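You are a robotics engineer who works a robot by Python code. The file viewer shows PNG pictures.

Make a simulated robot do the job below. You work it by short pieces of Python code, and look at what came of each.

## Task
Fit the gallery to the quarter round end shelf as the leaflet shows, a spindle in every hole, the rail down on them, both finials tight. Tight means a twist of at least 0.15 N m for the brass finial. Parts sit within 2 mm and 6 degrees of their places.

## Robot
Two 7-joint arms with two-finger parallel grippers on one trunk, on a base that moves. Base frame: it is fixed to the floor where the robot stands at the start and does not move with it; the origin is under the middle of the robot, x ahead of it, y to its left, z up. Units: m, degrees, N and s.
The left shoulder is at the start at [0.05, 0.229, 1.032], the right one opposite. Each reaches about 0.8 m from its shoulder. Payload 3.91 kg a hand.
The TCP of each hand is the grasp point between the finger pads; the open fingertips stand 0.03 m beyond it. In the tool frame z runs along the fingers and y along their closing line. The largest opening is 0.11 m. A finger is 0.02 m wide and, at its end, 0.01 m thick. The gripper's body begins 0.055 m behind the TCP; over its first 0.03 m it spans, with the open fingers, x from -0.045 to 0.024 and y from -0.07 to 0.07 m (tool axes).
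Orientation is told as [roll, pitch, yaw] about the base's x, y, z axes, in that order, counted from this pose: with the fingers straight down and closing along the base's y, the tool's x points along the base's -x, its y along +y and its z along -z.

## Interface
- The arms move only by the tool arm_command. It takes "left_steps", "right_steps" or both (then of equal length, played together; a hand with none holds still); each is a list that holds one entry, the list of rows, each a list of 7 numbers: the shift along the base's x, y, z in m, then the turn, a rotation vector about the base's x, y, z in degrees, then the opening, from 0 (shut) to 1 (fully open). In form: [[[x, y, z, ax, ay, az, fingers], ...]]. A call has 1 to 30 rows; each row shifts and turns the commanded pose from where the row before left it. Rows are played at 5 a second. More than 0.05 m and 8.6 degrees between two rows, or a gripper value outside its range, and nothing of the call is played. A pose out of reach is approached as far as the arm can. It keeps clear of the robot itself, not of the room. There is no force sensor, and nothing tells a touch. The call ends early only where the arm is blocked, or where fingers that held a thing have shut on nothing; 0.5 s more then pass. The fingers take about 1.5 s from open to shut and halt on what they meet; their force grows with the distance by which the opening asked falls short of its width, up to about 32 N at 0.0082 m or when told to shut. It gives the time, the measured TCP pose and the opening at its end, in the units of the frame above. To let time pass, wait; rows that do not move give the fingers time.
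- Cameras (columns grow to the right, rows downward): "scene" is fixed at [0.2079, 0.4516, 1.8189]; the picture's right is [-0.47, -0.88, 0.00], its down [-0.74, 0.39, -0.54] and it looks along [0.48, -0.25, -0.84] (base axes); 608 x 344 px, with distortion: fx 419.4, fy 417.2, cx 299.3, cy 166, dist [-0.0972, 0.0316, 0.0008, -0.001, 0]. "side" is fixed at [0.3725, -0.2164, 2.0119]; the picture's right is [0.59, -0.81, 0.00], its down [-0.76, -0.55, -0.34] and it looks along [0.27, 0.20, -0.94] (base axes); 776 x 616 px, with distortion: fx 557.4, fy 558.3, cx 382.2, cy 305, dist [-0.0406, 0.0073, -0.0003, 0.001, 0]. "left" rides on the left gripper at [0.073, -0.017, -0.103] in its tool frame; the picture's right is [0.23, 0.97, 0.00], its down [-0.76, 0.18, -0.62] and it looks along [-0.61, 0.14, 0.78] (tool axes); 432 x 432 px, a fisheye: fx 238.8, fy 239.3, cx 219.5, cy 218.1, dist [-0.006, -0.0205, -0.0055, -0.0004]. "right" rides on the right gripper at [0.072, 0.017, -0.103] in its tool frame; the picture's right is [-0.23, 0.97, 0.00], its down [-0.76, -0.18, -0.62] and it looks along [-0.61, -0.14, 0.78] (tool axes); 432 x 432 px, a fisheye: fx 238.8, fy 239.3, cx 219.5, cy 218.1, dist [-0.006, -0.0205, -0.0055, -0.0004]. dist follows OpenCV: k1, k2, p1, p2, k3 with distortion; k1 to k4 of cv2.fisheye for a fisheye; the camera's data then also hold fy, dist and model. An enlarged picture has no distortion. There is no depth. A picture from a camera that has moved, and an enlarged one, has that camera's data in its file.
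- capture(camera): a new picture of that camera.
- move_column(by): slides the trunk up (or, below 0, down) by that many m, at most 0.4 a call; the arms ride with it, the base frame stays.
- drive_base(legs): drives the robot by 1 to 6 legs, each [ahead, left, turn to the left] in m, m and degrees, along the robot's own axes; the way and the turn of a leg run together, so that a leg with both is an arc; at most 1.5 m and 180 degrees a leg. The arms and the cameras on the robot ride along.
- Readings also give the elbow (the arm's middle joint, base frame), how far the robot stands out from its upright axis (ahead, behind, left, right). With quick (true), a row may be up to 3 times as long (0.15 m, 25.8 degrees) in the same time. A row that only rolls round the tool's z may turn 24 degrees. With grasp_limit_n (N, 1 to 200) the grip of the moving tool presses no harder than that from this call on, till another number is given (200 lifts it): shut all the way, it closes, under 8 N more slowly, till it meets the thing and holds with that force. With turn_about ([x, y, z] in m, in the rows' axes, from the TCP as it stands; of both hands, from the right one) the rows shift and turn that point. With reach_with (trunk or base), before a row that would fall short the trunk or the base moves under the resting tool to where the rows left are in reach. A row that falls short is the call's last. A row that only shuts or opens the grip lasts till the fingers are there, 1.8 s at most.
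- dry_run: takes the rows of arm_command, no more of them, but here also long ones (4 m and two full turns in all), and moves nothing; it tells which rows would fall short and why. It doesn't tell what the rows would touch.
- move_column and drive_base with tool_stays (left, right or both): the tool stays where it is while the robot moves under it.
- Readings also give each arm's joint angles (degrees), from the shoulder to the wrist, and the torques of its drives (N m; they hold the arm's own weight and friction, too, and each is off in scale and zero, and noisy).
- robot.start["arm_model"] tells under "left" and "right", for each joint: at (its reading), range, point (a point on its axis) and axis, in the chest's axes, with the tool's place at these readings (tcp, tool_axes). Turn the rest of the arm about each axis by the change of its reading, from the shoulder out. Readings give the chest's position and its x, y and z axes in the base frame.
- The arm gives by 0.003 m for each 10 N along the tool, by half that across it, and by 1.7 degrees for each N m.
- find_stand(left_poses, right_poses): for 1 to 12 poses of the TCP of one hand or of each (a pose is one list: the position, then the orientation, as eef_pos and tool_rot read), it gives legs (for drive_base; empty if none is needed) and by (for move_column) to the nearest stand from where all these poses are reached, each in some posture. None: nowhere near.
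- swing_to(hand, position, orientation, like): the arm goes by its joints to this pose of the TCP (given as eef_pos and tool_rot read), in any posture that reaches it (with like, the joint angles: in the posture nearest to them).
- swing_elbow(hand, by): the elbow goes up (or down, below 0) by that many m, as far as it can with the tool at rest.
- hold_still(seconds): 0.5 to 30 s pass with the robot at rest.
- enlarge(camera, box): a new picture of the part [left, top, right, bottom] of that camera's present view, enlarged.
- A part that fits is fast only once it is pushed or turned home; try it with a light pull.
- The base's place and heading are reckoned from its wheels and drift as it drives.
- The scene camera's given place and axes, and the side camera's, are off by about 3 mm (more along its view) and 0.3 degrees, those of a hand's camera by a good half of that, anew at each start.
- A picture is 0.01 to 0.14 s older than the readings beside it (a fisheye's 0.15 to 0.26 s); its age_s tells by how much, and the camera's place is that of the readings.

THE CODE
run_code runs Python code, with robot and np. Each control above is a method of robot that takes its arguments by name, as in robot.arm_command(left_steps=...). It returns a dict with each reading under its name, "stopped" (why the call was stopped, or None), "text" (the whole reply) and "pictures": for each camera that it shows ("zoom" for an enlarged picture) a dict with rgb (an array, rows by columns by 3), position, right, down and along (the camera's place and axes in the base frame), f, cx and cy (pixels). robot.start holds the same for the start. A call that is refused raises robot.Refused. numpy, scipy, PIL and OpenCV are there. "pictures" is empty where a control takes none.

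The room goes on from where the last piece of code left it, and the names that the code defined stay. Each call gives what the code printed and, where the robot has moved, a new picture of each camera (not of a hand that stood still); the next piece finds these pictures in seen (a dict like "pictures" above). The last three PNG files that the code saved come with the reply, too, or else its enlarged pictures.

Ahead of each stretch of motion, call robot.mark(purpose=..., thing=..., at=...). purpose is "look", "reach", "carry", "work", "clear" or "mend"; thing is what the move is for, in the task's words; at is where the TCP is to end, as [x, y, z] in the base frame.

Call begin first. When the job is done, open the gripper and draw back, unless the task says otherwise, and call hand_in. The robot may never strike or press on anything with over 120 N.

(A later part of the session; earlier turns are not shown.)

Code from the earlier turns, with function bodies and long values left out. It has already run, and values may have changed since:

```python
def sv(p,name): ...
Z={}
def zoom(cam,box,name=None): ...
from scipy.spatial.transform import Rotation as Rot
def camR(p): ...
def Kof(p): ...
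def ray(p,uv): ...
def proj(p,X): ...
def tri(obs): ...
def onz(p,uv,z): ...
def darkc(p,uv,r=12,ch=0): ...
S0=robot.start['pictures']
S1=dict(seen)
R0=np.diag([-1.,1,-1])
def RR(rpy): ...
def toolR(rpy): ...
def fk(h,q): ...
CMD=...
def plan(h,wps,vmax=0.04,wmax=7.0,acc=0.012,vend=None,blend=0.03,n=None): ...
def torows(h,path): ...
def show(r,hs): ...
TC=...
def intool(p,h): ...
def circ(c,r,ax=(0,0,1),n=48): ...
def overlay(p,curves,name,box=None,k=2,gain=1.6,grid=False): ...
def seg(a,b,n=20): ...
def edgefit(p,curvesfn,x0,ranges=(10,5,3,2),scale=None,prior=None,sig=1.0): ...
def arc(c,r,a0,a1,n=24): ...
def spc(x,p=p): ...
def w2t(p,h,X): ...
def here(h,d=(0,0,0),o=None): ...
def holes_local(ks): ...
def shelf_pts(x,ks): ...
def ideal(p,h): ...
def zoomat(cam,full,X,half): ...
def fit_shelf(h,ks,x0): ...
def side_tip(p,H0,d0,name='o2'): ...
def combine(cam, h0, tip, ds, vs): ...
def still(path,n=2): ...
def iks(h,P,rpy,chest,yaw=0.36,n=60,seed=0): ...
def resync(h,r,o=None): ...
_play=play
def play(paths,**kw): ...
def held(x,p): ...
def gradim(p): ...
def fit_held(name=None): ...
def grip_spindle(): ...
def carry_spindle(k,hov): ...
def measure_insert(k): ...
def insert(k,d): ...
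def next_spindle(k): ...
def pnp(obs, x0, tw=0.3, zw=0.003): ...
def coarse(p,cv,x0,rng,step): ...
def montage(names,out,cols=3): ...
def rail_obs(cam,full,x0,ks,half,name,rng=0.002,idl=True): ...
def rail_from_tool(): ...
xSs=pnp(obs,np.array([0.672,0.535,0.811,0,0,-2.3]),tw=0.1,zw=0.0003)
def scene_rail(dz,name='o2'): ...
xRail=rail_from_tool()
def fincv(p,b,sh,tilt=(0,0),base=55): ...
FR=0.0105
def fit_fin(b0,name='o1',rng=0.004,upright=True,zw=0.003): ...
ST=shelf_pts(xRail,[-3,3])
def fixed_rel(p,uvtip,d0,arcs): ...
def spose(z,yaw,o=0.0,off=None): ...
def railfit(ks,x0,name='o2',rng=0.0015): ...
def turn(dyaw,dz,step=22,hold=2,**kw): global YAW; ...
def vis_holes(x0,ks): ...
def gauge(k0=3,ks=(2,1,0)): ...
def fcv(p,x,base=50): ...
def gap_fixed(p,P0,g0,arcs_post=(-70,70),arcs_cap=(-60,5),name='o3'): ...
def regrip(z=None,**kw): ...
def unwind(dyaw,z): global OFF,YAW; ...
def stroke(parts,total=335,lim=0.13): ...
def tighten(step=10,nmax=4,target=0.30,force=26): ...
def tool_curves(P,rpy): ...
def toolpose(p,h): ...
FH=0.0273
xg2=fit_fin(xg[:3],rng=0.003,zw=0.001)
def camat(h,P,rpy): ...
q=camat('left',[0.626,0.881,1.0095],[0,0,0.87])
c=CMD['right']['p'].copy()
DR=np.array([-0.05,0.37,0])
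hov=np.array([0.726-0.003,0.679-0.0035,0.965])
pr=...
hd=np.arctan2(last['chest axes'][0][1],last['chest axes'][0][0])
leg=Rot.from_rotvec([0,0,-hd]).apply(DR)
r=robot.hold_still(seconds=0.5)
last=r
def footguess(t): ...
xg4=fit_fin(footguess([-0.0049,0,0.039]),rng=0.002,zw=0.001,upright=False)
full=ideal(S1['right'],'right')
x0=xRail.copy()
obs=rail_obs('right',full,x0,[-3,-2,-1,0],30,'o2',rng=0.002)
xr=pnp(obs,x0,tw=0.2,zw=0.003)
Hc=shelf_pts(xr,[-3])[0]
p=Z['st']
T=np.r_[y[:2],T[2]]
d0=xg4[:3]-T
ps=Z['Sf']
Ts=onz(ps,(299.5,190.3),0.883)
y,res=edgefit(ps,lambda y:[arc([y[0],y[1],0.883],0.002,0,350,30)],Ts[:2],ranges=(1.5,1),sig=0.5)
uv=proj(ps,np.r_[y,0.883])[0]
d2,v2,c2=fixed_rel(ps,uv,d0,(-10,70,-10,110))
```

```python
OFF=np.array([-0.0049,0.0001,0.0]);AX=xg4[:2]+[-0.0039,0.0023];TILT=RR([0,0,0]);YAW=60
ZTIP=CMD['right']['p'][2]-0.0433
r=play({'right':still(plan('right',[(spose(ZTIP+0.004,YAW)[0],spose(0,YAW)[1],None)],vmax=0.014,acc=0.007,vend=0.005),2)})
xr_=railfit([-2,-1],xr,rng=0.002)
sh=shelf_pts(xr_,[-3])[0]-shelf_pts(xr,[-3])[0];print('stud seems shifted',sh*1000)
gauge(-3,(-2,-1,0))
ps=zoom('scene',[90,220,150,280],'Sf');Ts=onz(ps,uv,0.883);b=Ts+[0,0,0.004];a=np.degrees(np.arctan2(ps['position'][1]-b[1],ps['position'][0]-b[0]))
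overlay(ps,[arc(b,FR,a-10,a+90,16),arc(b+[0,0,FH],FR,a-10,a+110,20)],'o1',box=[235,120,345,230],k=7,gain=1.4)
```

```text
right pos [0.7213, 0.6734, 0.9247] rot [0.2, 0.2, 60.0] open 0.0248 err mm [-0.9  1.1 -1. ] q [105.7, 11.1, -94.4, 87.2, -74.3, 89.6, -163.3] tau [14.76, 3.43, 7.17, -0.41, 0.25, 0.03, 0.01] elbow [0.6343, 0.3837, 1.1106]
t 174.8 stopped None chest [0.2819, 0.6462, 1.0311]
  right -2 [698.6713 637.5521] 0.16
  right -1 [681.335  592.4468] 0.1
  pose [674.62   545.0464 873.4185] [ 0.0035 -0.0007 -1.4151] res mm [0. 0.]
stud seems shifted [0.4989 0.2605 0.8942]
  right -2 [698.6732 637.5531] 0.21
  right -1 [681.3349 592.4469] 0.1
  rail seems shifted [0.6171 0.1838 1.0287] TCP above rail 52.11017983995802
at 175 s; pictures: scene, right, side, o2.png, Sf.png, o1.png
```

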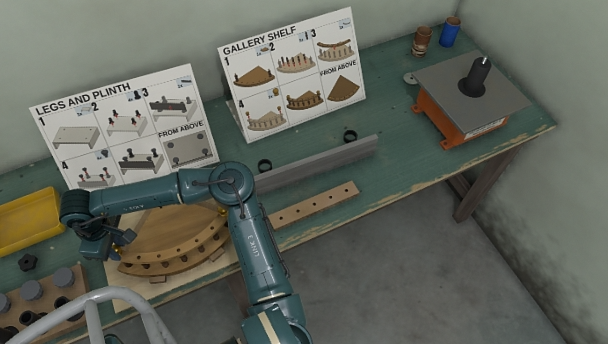

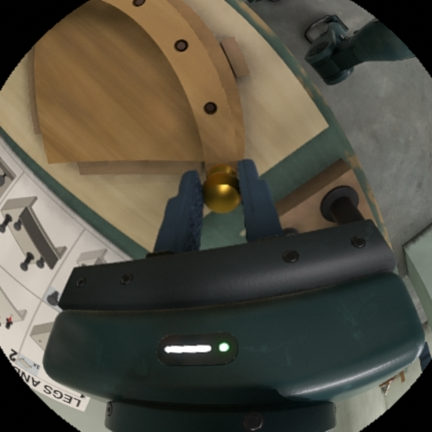

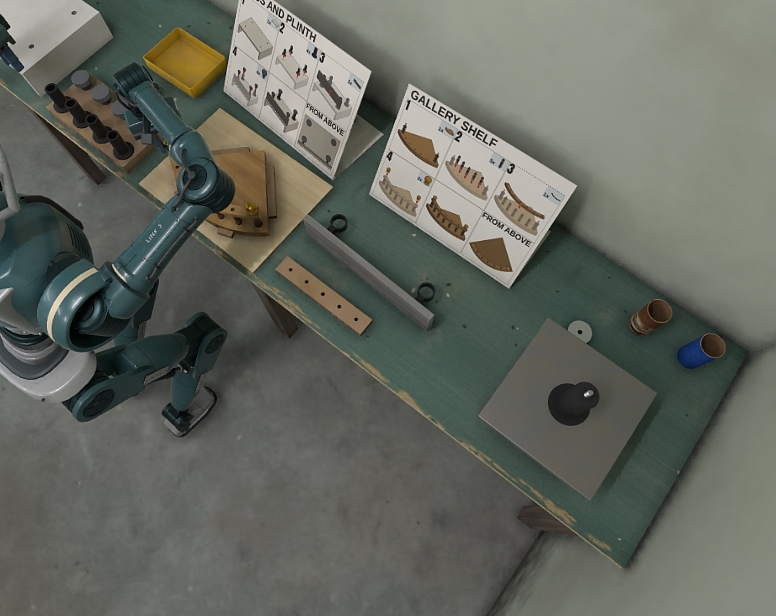

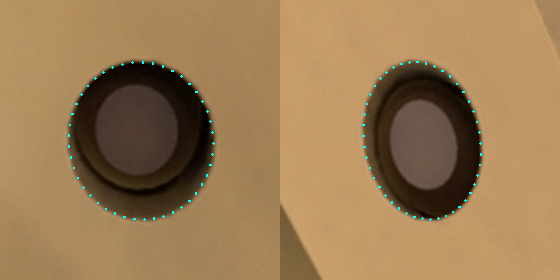

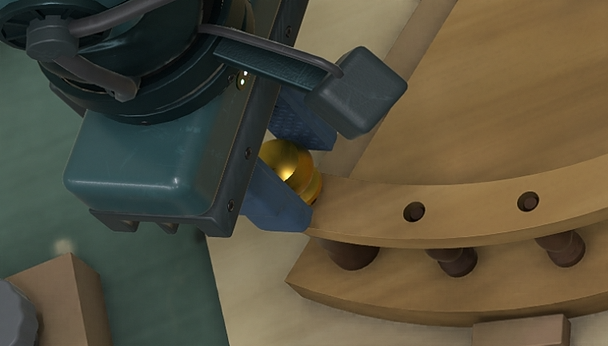

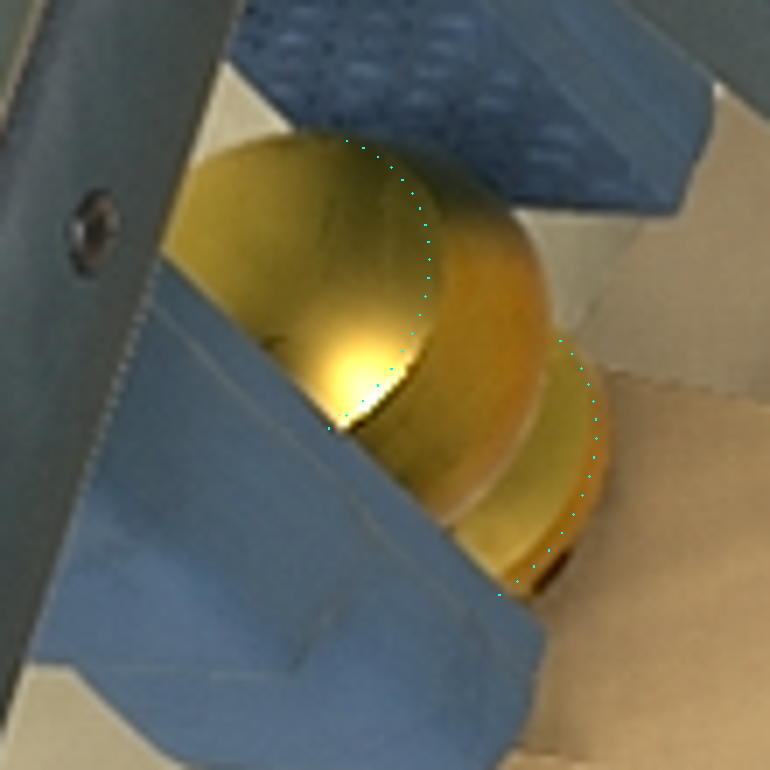

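```python
AX=AX+[0.00045,0.00025];z0=CMD['right']['p'][2];zr=last['right_eef_pos'][2]
r=play({'right':[spose(z0-dz/1000,YAW) for dz in (1.5,3.5,5.5,7.8)]})
xg5=fit_fin(footguess([-0.0049,0,0.039]),rng=0.002,zw=0.001,upright=False)
t=(CMD['right']['R'].as_matrix()@R0).T@(xg5[:3]-CMD['right']['p'])
ok=(zr-r['right_eef_pos'][2]>0.0055) and np.linalg.norm(xg5[3:])/FH<0.05 and r['right_joint torques'][0]>12.3
print(ok)
if ok:
    robot.mark(purpose='work',thing='finial',at=[float(AX[0]),float(AX[1]),0.910])
    try:
        r=turn(-110,-0.0035,hold=0)
        r=turn(-225,-0.0003,step=23,hold=0)
    except robot.Refused as e:
        print('refused',e)
zoom('right',[184,145,256,217],'Rf');zoom('scene',[90,220,150,280],'Sf')
```

```text
right pos [0.7212, 0.6732, 0.9192] rot [0.1, 0.2, 60.0] open 0.0248 err mm [-1.5  0.6  1.3] q [105.1, 10.9, -94.8, 87.3, -74.9, 89.0, -163.1] tau [14.08, 3.69, 6.84, -0.3, 0.09, -0.13, -0.01] elbow [0.6351, 0.3852, 1.1077]
t 175.9 stopped None chest [0.2819, 0.6462, 1.0311]
  finial foot [725.0773 676.829  878.8271] rel [  2.3983   4.2519 -39.0448] tool [-4.8814  0.049  39.0448] tilt deg [-0.14 -0.68] 0.11
False
at 176 s; pictures: scene, right, side, o1.png, Rf.png, Sf.png
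```

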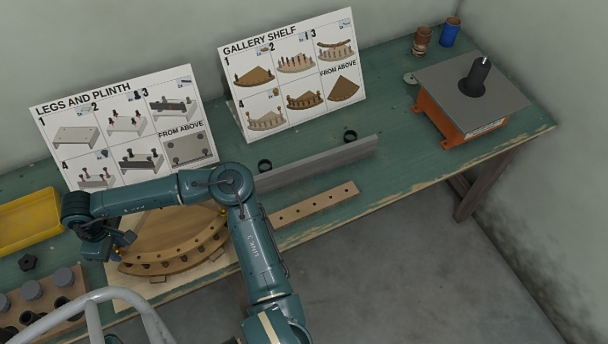

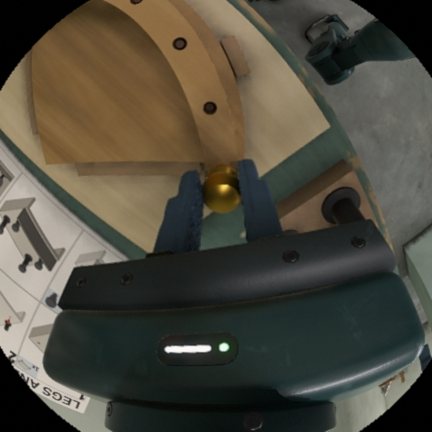

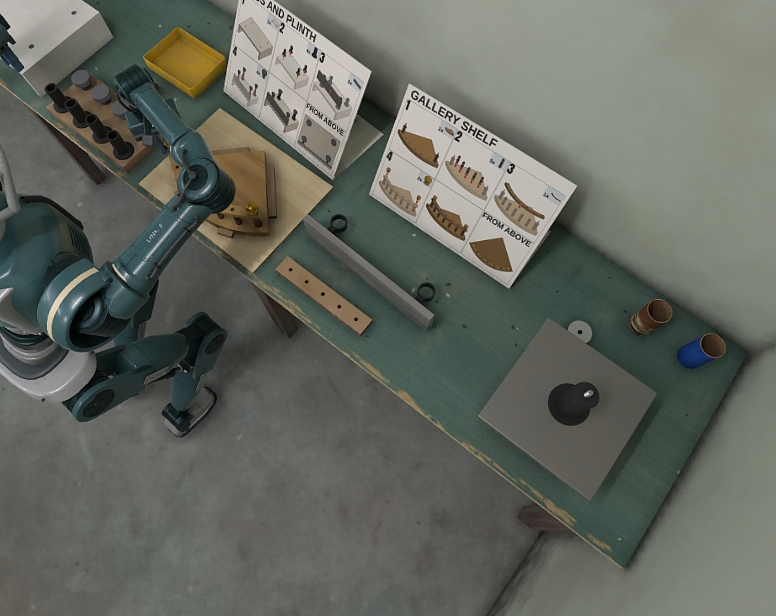

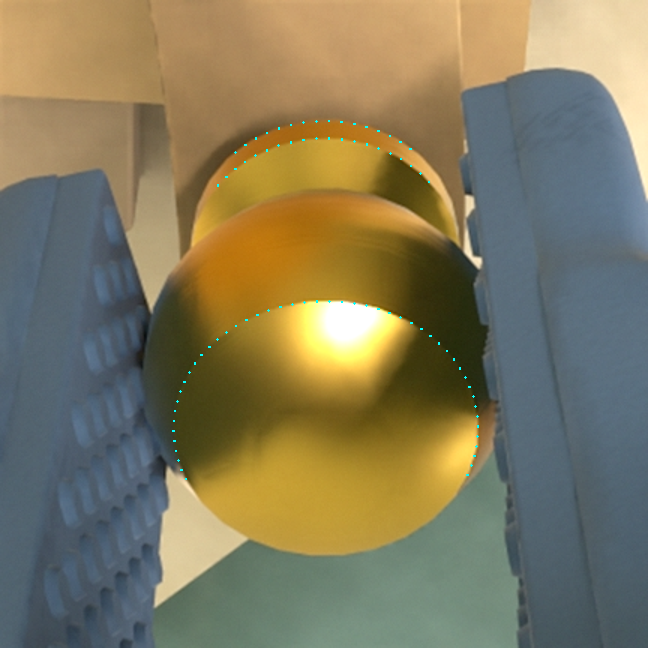

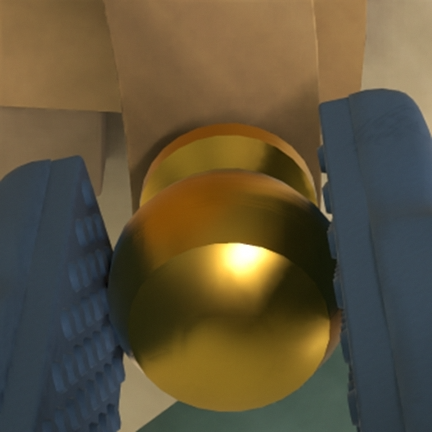

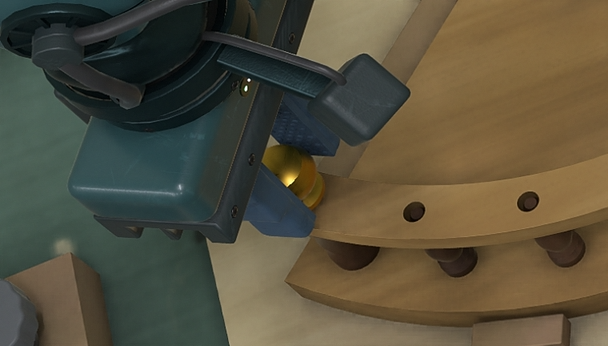

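```python
def gap_scene(g0,name='o3',arcs=(0,70)):
    ps=zoom('scene',[90,220,150,280]);a=np.degrees(np.arctan2(ps['position'][1]-Ts[1],ps['position'][0]-Ts[0]))
    return gap_fixed(ps,Ts[:2],g0,arcs_post=(-60,75),arcs_cap=arcs,name=name)
gap_scene(0.0055)
```

```text
post [724.4531 666.0382] 0.03 gap mm 7.39 0.08
at 176 s; pictures: o3.png
```

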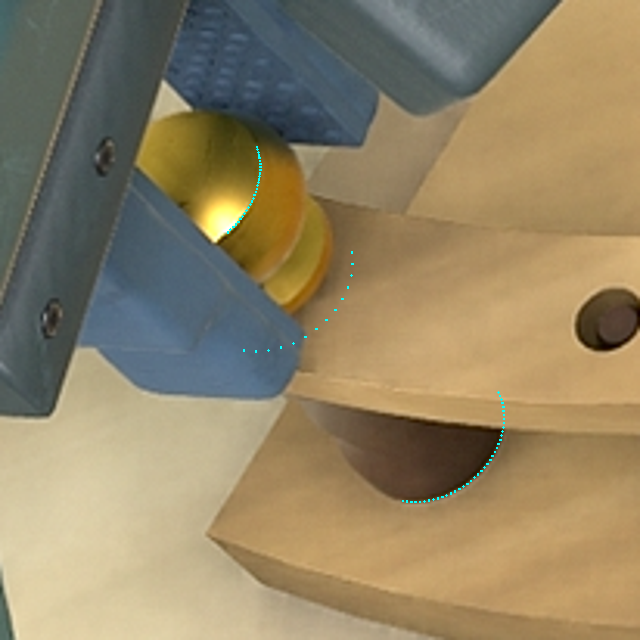

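```python
robot.mark(purpose='work',thing='finial',at=[float(AX[0]),float(AX[1]),0.910])
try:
    r=turn(-66,-0.0042,hold=0)
    r=turn(-269,-0.0007,step=23,hold=0)
except robot.Refused as e:
    print('refused',e)
zoom('right',[184,145,256,217],'Rf');zoom('scene',[90,220,150,280],'Sf')
```

```text
refused row 1 steps farther than a row can; nothing moved
at 176 s; pictures: scene, side, Rf.png, Sf.png
```

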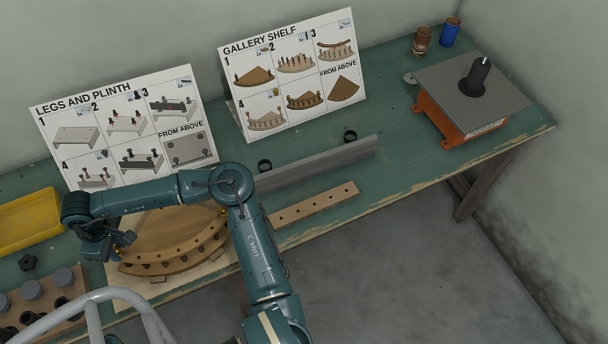

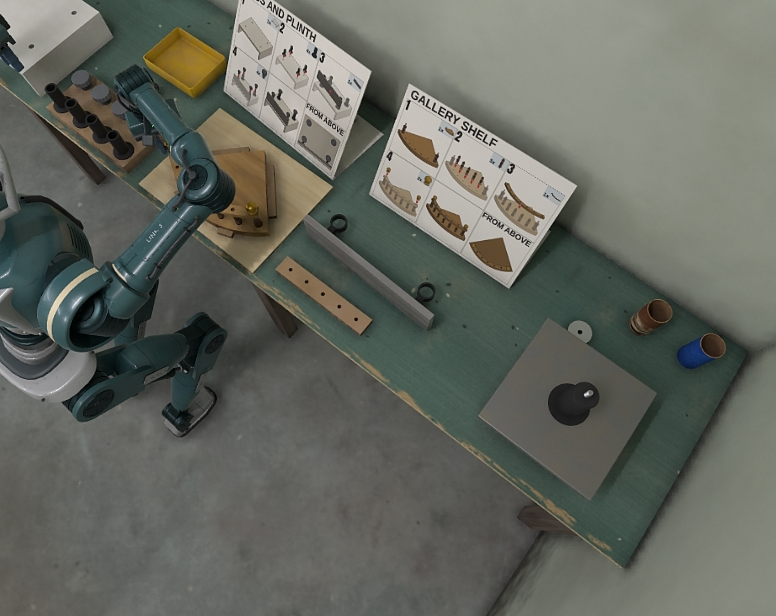

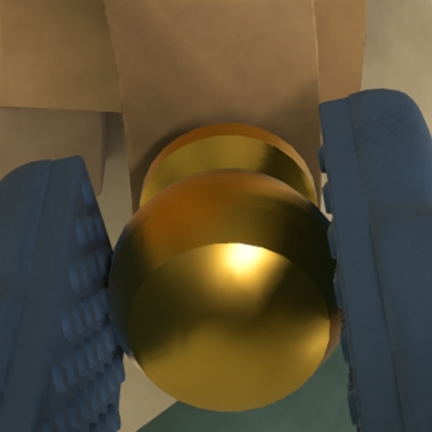

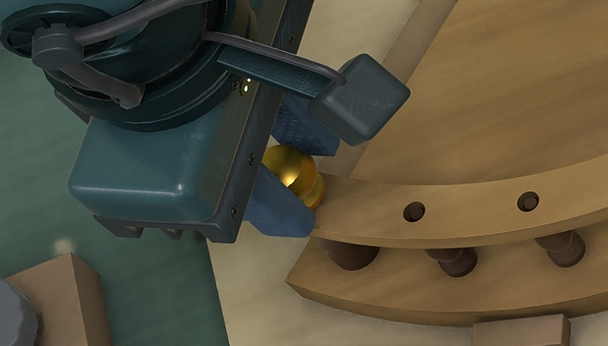

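```python
r=turn(-42,-0.0042,step=8.45,hold=0)
for st in (21,11.3,8.45):
    try:
        r=turn(-293,-0.0007,step=st,hold=0);print('step',st);break
    except robot.Refused as e:
        print('refused',st,e)
zoom('right',[184,145,256,217],'Rf');zoom('scene',[90,220,150,280],'Sf')
```

```text
right pos [0.7207, 0.6768, 0.9147] rot [0.1, 0.0, 18.0] open 0.0248 err mm [0.3 1.5 1. ] q [107.7, 10.4, -98.3, 87.7, -72.3, 85.8, -121.3] tau [12.66, 2.49, 5.44, -0.59, 0.31, 0.08, 0.03] elbow [0.6332, 0.3913, 1.1193]
t 177.3 stopped None chest [0.2818, 0.6471, 1.0303]
right pos [0.7247, 0.6742, 0.9151] rot [0.1, -0.1, 84.7] open 0.0247 err mm [-0.   2.2  2.1] q [135.4, -3.8, -135.6, 87.2, -31.8, 60.0, 150.3] tau [12.46, 6.04, 2.93, -3.51, -0.06, -0.2, 0.04] elbow [0.5657, 0.4574, 1.2388]
t 180.6 stopped None chest [0.2817, 0.6471, 1.0305]
step 21
at 181 s; pictures: scene, right, side, Rf.png, Sf.png
```

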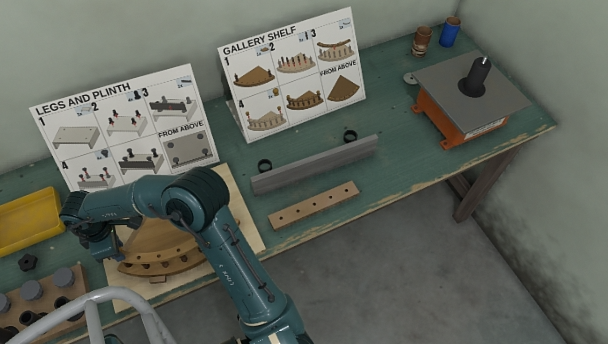

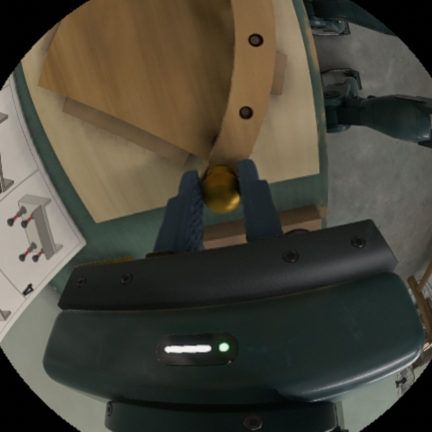

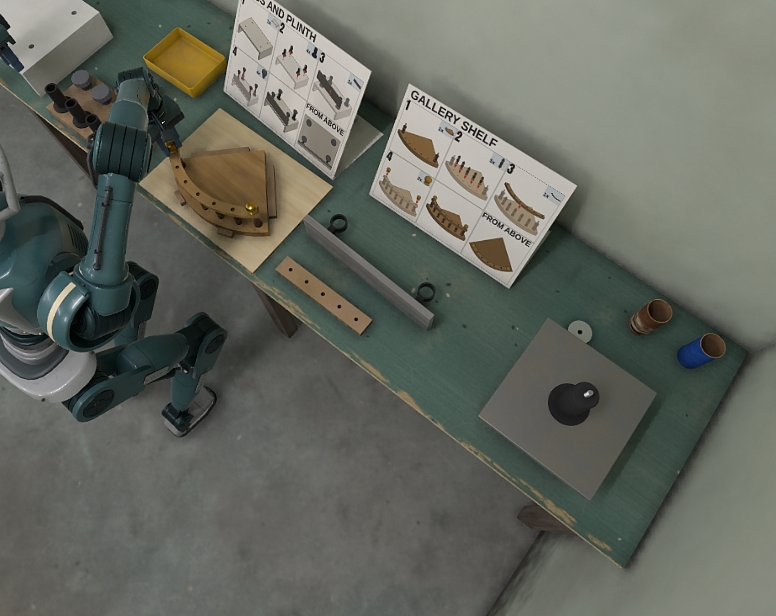

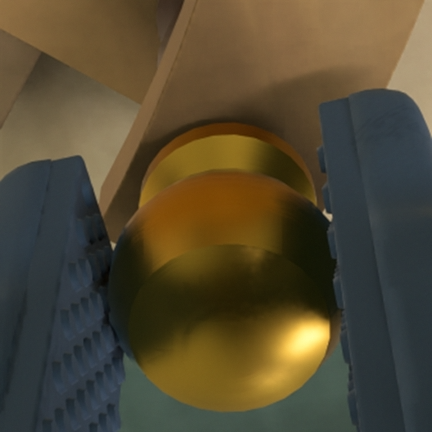

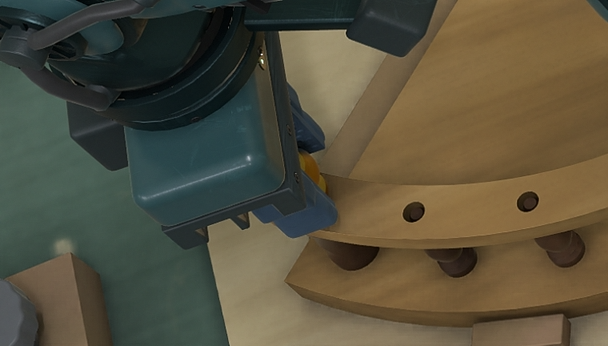

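```python
def unwind(dyaw,z):
    global YAW,OFF
    play({'right':[spose(z,YAW,0.33)]},quiet=True)
    assert last['right_opening']>0.029
    OFF=np.zeros(3);c=CMD['right']['p'].copy();n=int(np.ceil(dyaw/23.95));path=[]
    for i in range(n):
        p,R,o=spose(z,YAW+dyaw*(i+1)/n,0.33);w=min(1,(i+1)/4);path.append((c+(p-c)*w,R,o))
    r=play({'right':still(path,2)});YAW+=dyaw;return r
r=unwind(335,CMD['right']['p'][2]+0.0005)
xf6=fit_fin(CMD['right']['p']-[0,0,0.038],upright=True,rng=0.002,zw=0.001)
gap_scene(0.0035)
```

```text
right pos [0.7257, 0.6783, 0.915] rot [0.2, -0.1, 60.0] open 0.0365 err mm [0.7 1.4 1.5] q [103.7, 10.3, -93.9, 86.5, -76.3, 89.3, -163.1] tau [14.04, 3.24, 6.62, -0.46, 0.13, -0.06, 0.01] elbow [0.638, 0.3929, 1.1008]
t 184.4 stopped None chest [0.2818, 0.6471, 1.0306]
  finial foot [726.0356 676.4623 874.5871] rel [  0.9932  -0.4084 -38.8848] tool [-0.143  -1.0643 38.8848] tilt deg [-0.34 -0.  ] 0.14
  post [724.4598 666.2027] 0.04 gap mm 3.24 0.11
at 184 s; pictures: scene, right, side, o1.png, o3.png
```

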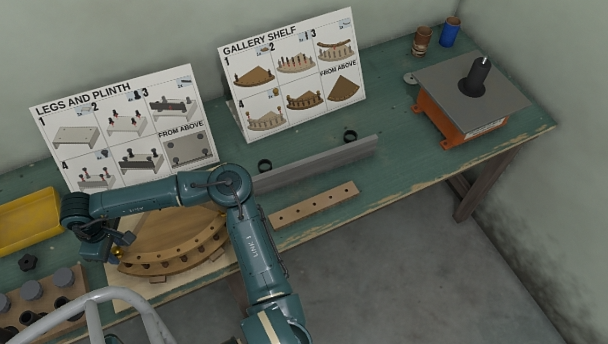

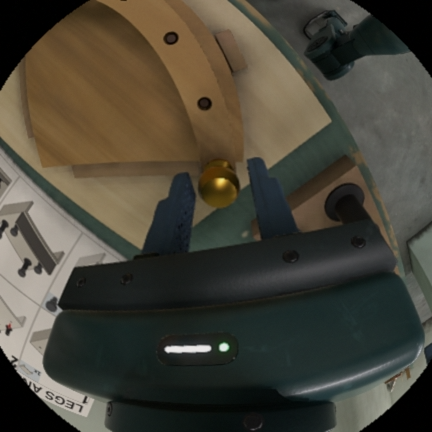

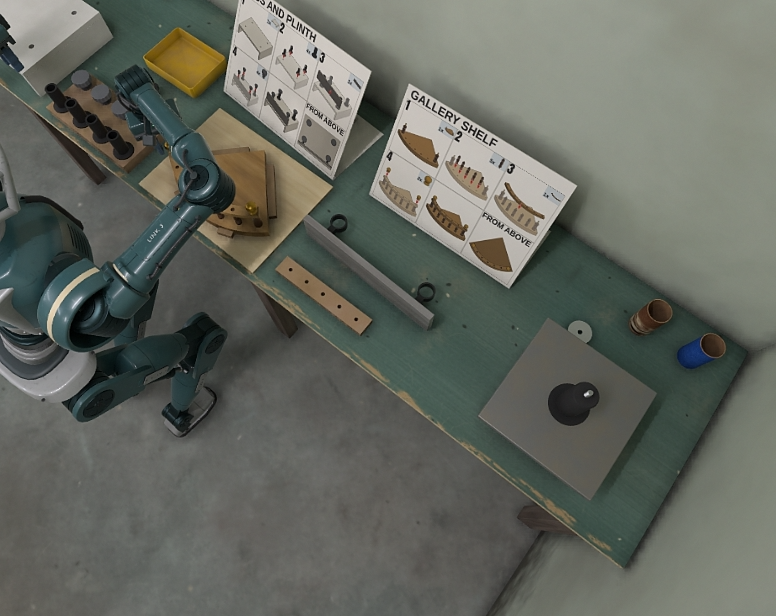

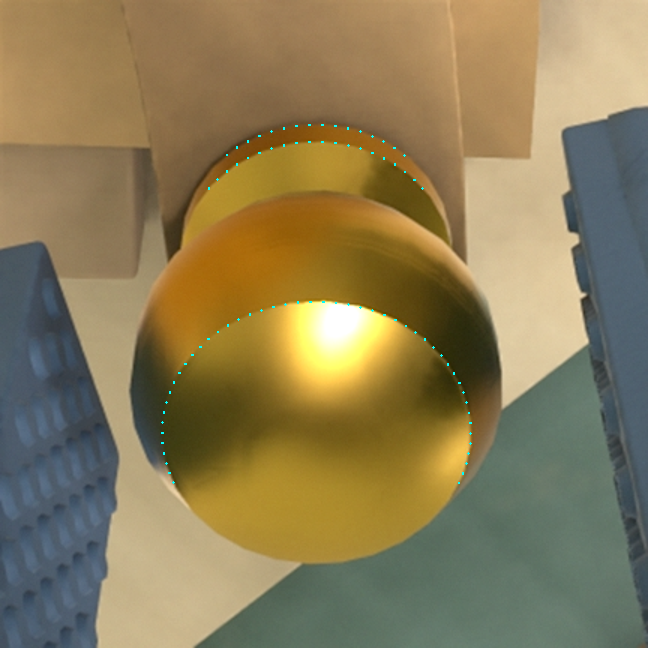

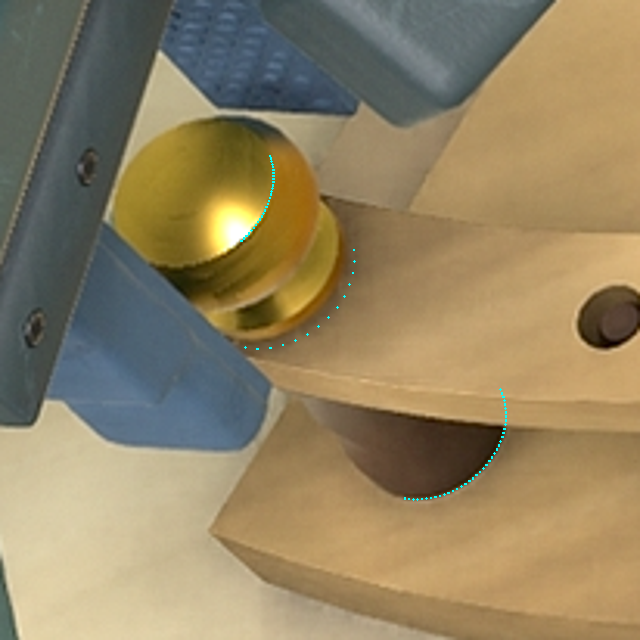

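```python
AX=AX+[0.0006,-0.0003];g=0.00324;z=CMD['right']['p'][2]-0.001
for it in range(3):
    regrip(z,quiet=True);done,tight=stroke(1 if g>0.0016 else 2)
    if tight: break
    z=CMD['right']['p'][2];r=unwind(335,z)
    xf6=fit_fin(CMD['right']['p']-[0,0,0.038],upright=True,rng=0.002,zw=0.001)
    AX=AX+np.clip(0.4*(xf6[:2]-AX),-0.0005,0.0005)
    gn=gap_scene(g-0.00093)
    if g-gn<0.0005 or gn<0.0011: g=gn;break
    g=gn
print(g,tight)
```

```text
turned 335 q7 152.2 tau [12.77, 6.5, 2.7, -2.39, 0.15, 0.38, 0.03] yaw lag -0.1 z err 0.8 open 0.0251
right pos [0.7253, 0.6775, 0.9119] rot [0.2, -0.1, 60.2] open 0.036 err mm [-0.3  0.9  0.4] q [103.1, 10.5, -93.6, 86.6, -76.9, 89.4, -163.2] tau [14.35, 3.32, 6.54, 0.01, 0.17, -0.08, 0.0] elbow [0.6404, 0.3874, 1.1004]
t 192.4 stopped None chest [0.2825, 0.6471, 1.0315]
  finial foot [725.7423 676.3324 873.337 ] rel [  0.0999  -0.2382 -38.2043] tool [ 0.1564 -0.2056 38.2043] tilt deg [-0.01 -0.  ] 0.29
  post [724.5217 666.0405] 0.02 gap mm 2.39 0.1
   turned 335 q7 153.1 tau [13.0, 6.3, 2.51, -4.63, -0.2, -0.12, 0.03] yaw lag -0.4 z err -0.3 open 0.0252
right pos [0.7265, 0.6771, 0.9113] rot [0.2, -0.1, 60.1] open 0.0359 err mm [0.8 0.6 0.7] q [103.0, 10.5, -93.8, 86.5, -77.0, 89.3, -163.4] tau [14.66, 2.52, 6.62, -0.4, 0.18, -0.04, 0.01] elbow [0.6395, 0.3894, 1.1017]
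t 200.8 stopped None chest [0.2825, 0.6471, 1.0314]
  finial foot [725.4641 677.2566 873.0198] rel [ -0.2183   0.7813 -37.591 ] tool [-0.5675  0.5797 37.591 ] tilt deg [-0.01 -0.  ] 0.31
  post [724.6424 666.0007] 0.0 gap mm 1.43 0.1
   turned 168 q7 1.2 tau [13.62, 3.66, 5.37, -1.2, 0.37, 0.46, 0.03] yaw lag -0.3 z err 1.1 open 0.0252
   turned 335 q7 153.8 tau [12.47, 6.06, 3.63, -3.07, 0.3, -0.04, -0.01] yaw lag -0.1 z err 0.4 open 0.0252
right pos [0.7266, 0.6766, 0.91] rot [0.2, 0.0, 60.0] open 0.036 err mm [ 1.  -0.2  0.3] q [102.3, 10.4, -93.2, 86.4, -77.6, 89.8, -163.2] tau [14.69, 2.51, 6.54, -0.37, 0.19, -0.03, 0.02] elbow [0.6419, 0.3863, 1.0951]
t 209.6 stopped None chest [0.2826, 0.6469, 1.0321]
  finial foot [724.6844 678.1301 872.3278] rel [ -0.9106   1.3422 -37.3525] tool [-0.7071  1.4597 37.3525] tilt deg [-0.01 -0.  ] 0.22
  post [724.6494 666.0152] 0.01 gap mm 0.48 0.12
0.00048491285798808417 False
at 210 s; pictures: scene, right, side, o1.png, o3.png
```

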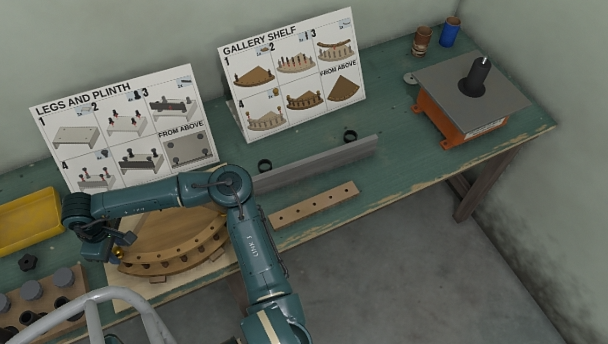

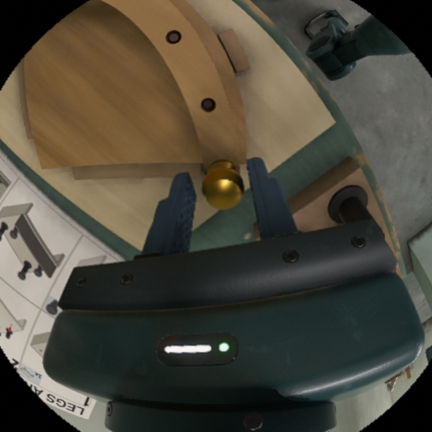

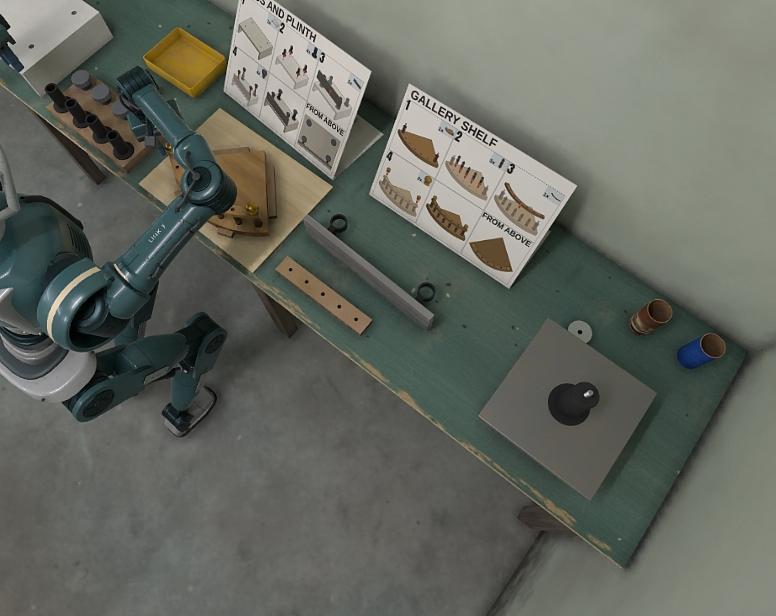

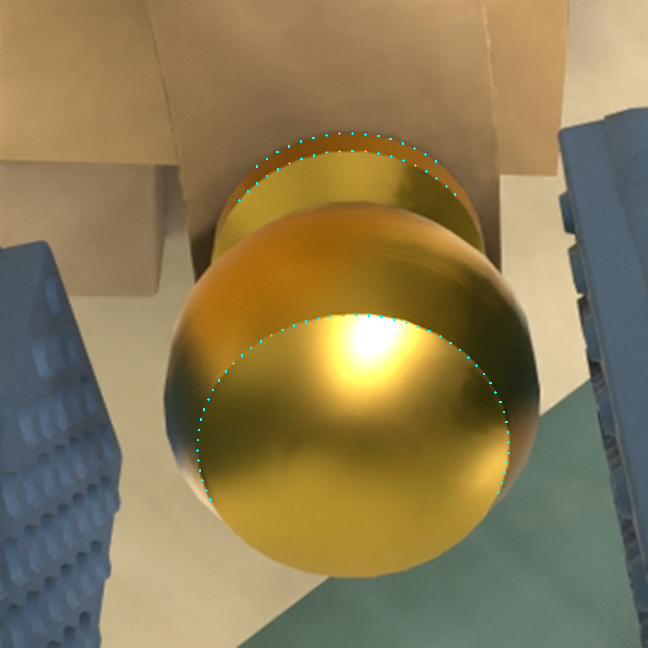

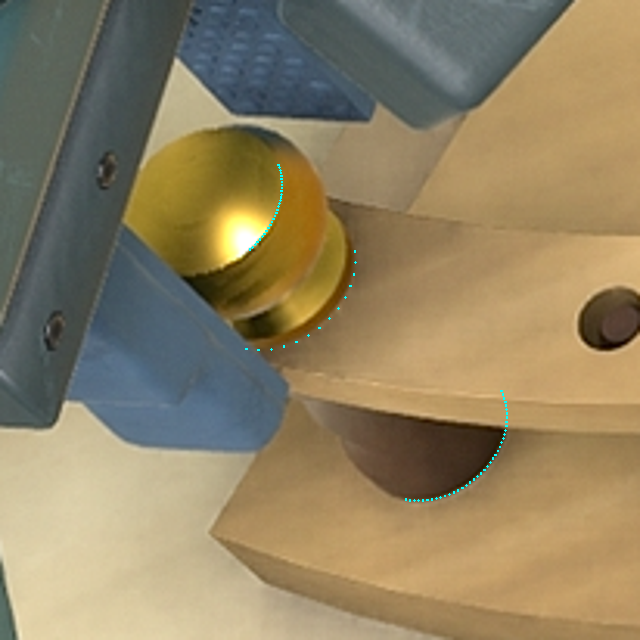

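```python
regrip(quiet=True);tot=0
for a in (115,47,24,24,24,24):
    done,tight=stroke(1,total=a,lim=0.09);tot+=a
    if tight: break
print(tot,tight)
if tight:
    print(tighten(nmax=4))
    r=robot.hold_still(seconds=0.5);print(r['right_joint torques'],r['right_tool_rot'],YAW)
zoom('right',[184,145,256,217],'Rf');zoom('scene',[90,220,150,280],'Sf')
```

```text
turned 115 q7 -49.7 tau [13.97, 2.83, 6.44, -0.69, 0.24, -0.05, 0.0] yaw lag 0.1 z err 0.4 open 0.025
   turned 47 q7 -4.1 tau [14.19, 3.73, 5.85, -1.49, 0.31, -0.07, 0.23] yaw lag 0.2 z err 0.4 open 0.025
162 True
   q7 5.2 tau [13.59, 3.92, 6.24, -1.45, 0.26, -0.07, 0.29] lag 0.6 open 0.0248
   q7 14.4 tau [14.06, 3.89, 5.89, -1.35, 0.22, -0.19, 0.18] lag 0.4 open 0.0247
   q7 23.9 tau [14.0, 3.78, 5.63, -1.82, 0.28, -0.14, 0.3] lag 0.6 open 0.0245
True
[13.92, 4.1, 5.88, -1.7, 0.07, -0.14, 0.16] [0.1, 0.1, -131.5] -132.0
at 215 s; pictures: scene, right, side, Rf.png, Sf.png
```

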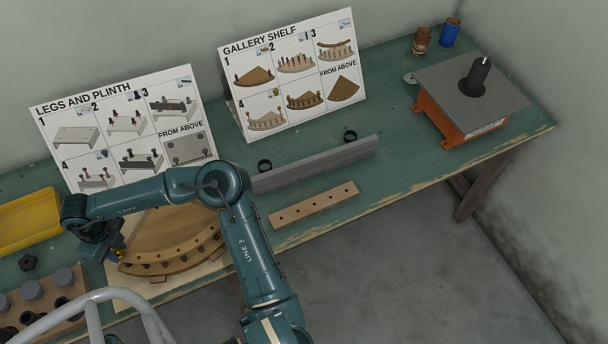

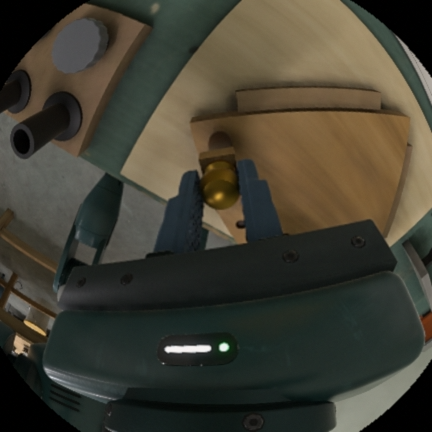

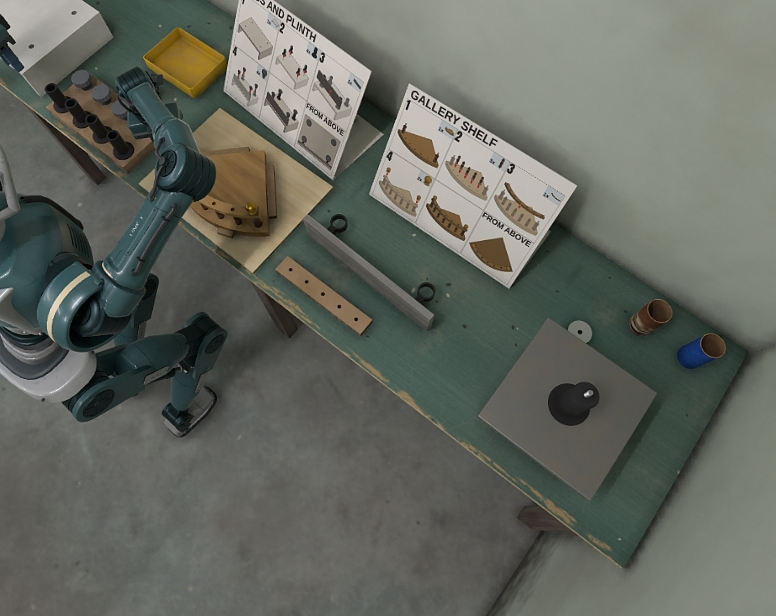

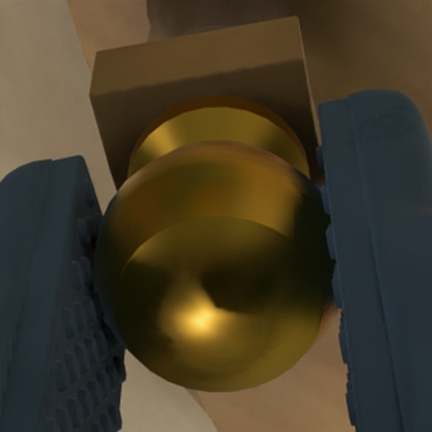

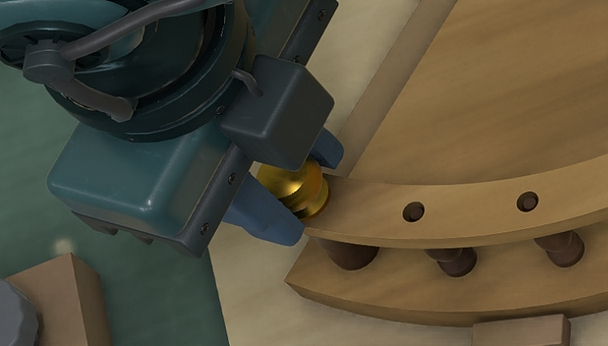

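```python
c=CMD['right']['p'].copy()
wp=[([c[0],c[1],1.0],None,0.7),([0.60,0.66,1.07],None,1.0)]
t=robot.dry_run(right_steps=[torows('right',plan('right',wp,vmax=0.035,acc=0.01,blend=0.04))])['text'];print(t);assert 'every row' in t
robot.mark(purpose='clear',thing='finial',at=[0.60,0.66,1.07])
play({'right':[here('right',(0,0,0),0.42)]})
r=play({'right':plan('right',wp,vmax=0.035,acc=0.01,blend=0.04)})
gap_scene(0.0,name='o3')
zoom('scene',[105,185,255,290],'a')
obs=rail_obs('scene',S0['scene'],np.r_[xSs[:3]+[0,0,0.062],0,0,xSs[5]],[-2,-1,0,1,2],25,'o2',rng=0.002);pnp(obs,np.r_[xSs[:3]+[0,0,0.062],0,0,xSs[5]],tw=0.3,zw=0.002)
```

```text
every row is in reach
right pos [0.7251, 0.6777, 0.9096] rot [0.1, 0.0, -132.0] open 0.0464 err mm [-0.1  0.4  0.4] q [115.8, 7.5, -110.3, 86.6, -62.8, 76.6, 24.5] tau [13.98, 3.5, 6.04, -1.72, 0.13, -0.08, -0.01] elbow [0.6224, 0.4058, 1.1578]
t 215.9 stopped None chest [0.2826, 0.6468, 1.0321]
right pos [0.6009, 0.6622, 1.0694] rot [0.1, 0.3, -132.1] open 0.1083 err mm [ 0.9  2.2 -0.6] q [135.6, 14.7, -95.7, 99.7, -45.9, 89.4, 35.8] tau [9.41, 3.94, 5.07, -3.08, 0.22, 0.01, -0.04] elbow [0.5527, 0.3648, 1.2457]
t 218.4 stopped None chest [0.2818, 0.6474, 1.0308]
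  post [724.6342 666.205 ] 0.07 gap mm 0.17 0.1
  scene -2 [697.1521 627.1451] 0.08
  scene -1 [678.8608 582.7966] 0.08
  scene 0 [670.8106 535.3427] 0.09
  scene 1 [673.8939 487.3854] 0.01
  scene 2 [687.6517 441.3645] 0.07
  pose [670.4789 535.2889 873.8965] [ 0.0292  0.0695 -2.921 ] res mm [0.03 0.09 0.04 0.02 0.01]
at 218 s; pictures: scene, right, side, o3.png, a.png, o2.png
```

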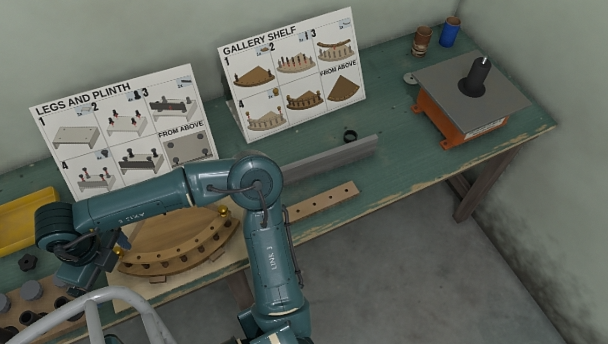

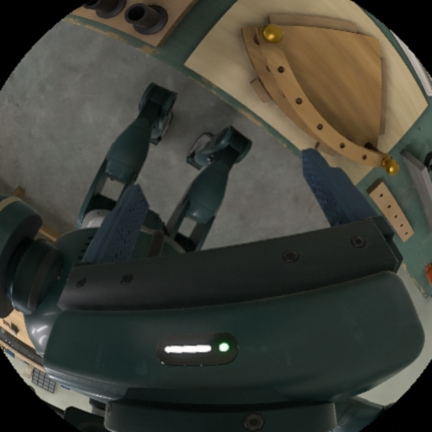

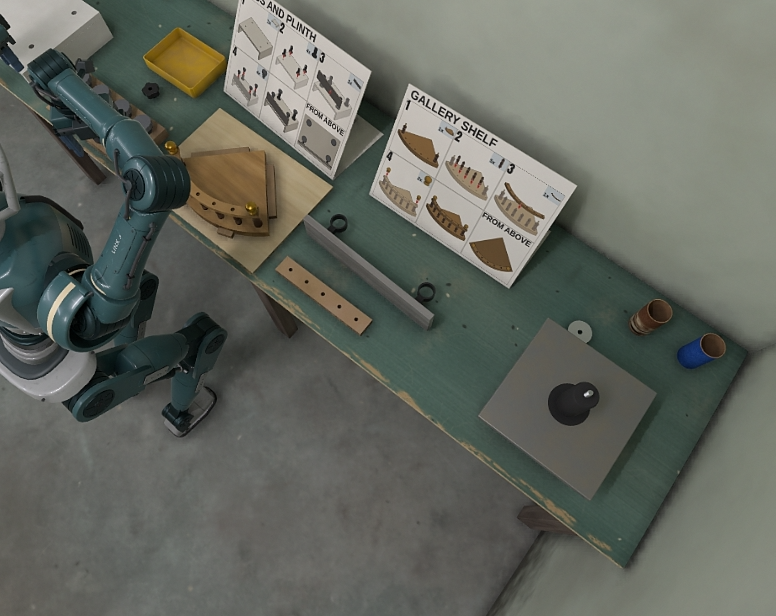

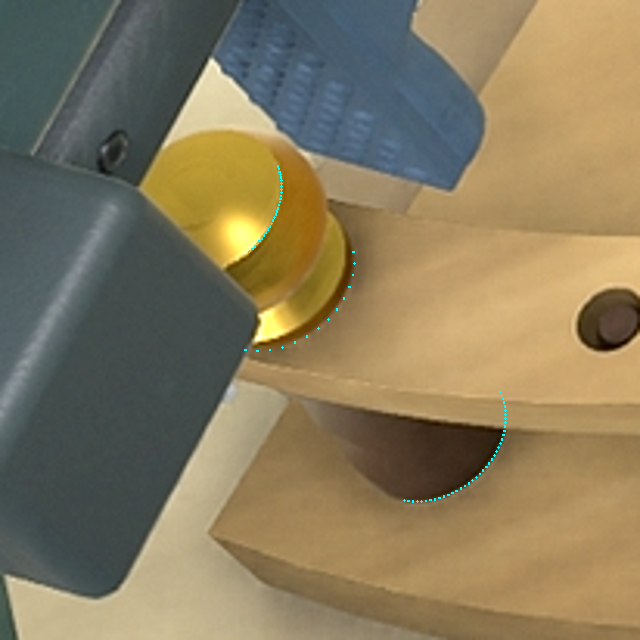

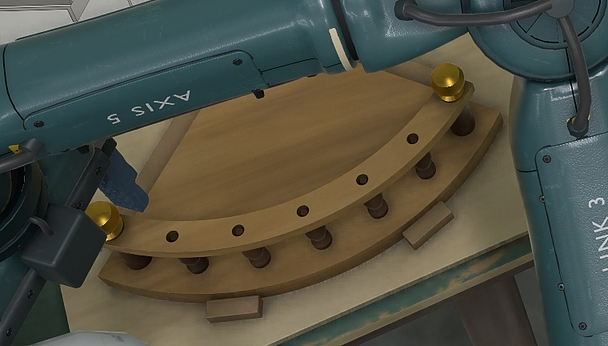

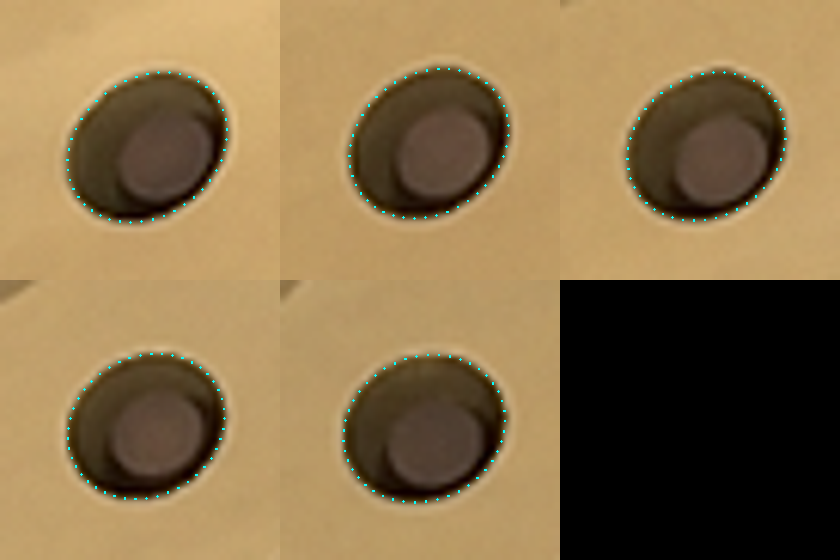

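Request:
hand_in()

```text
Handed in.
```

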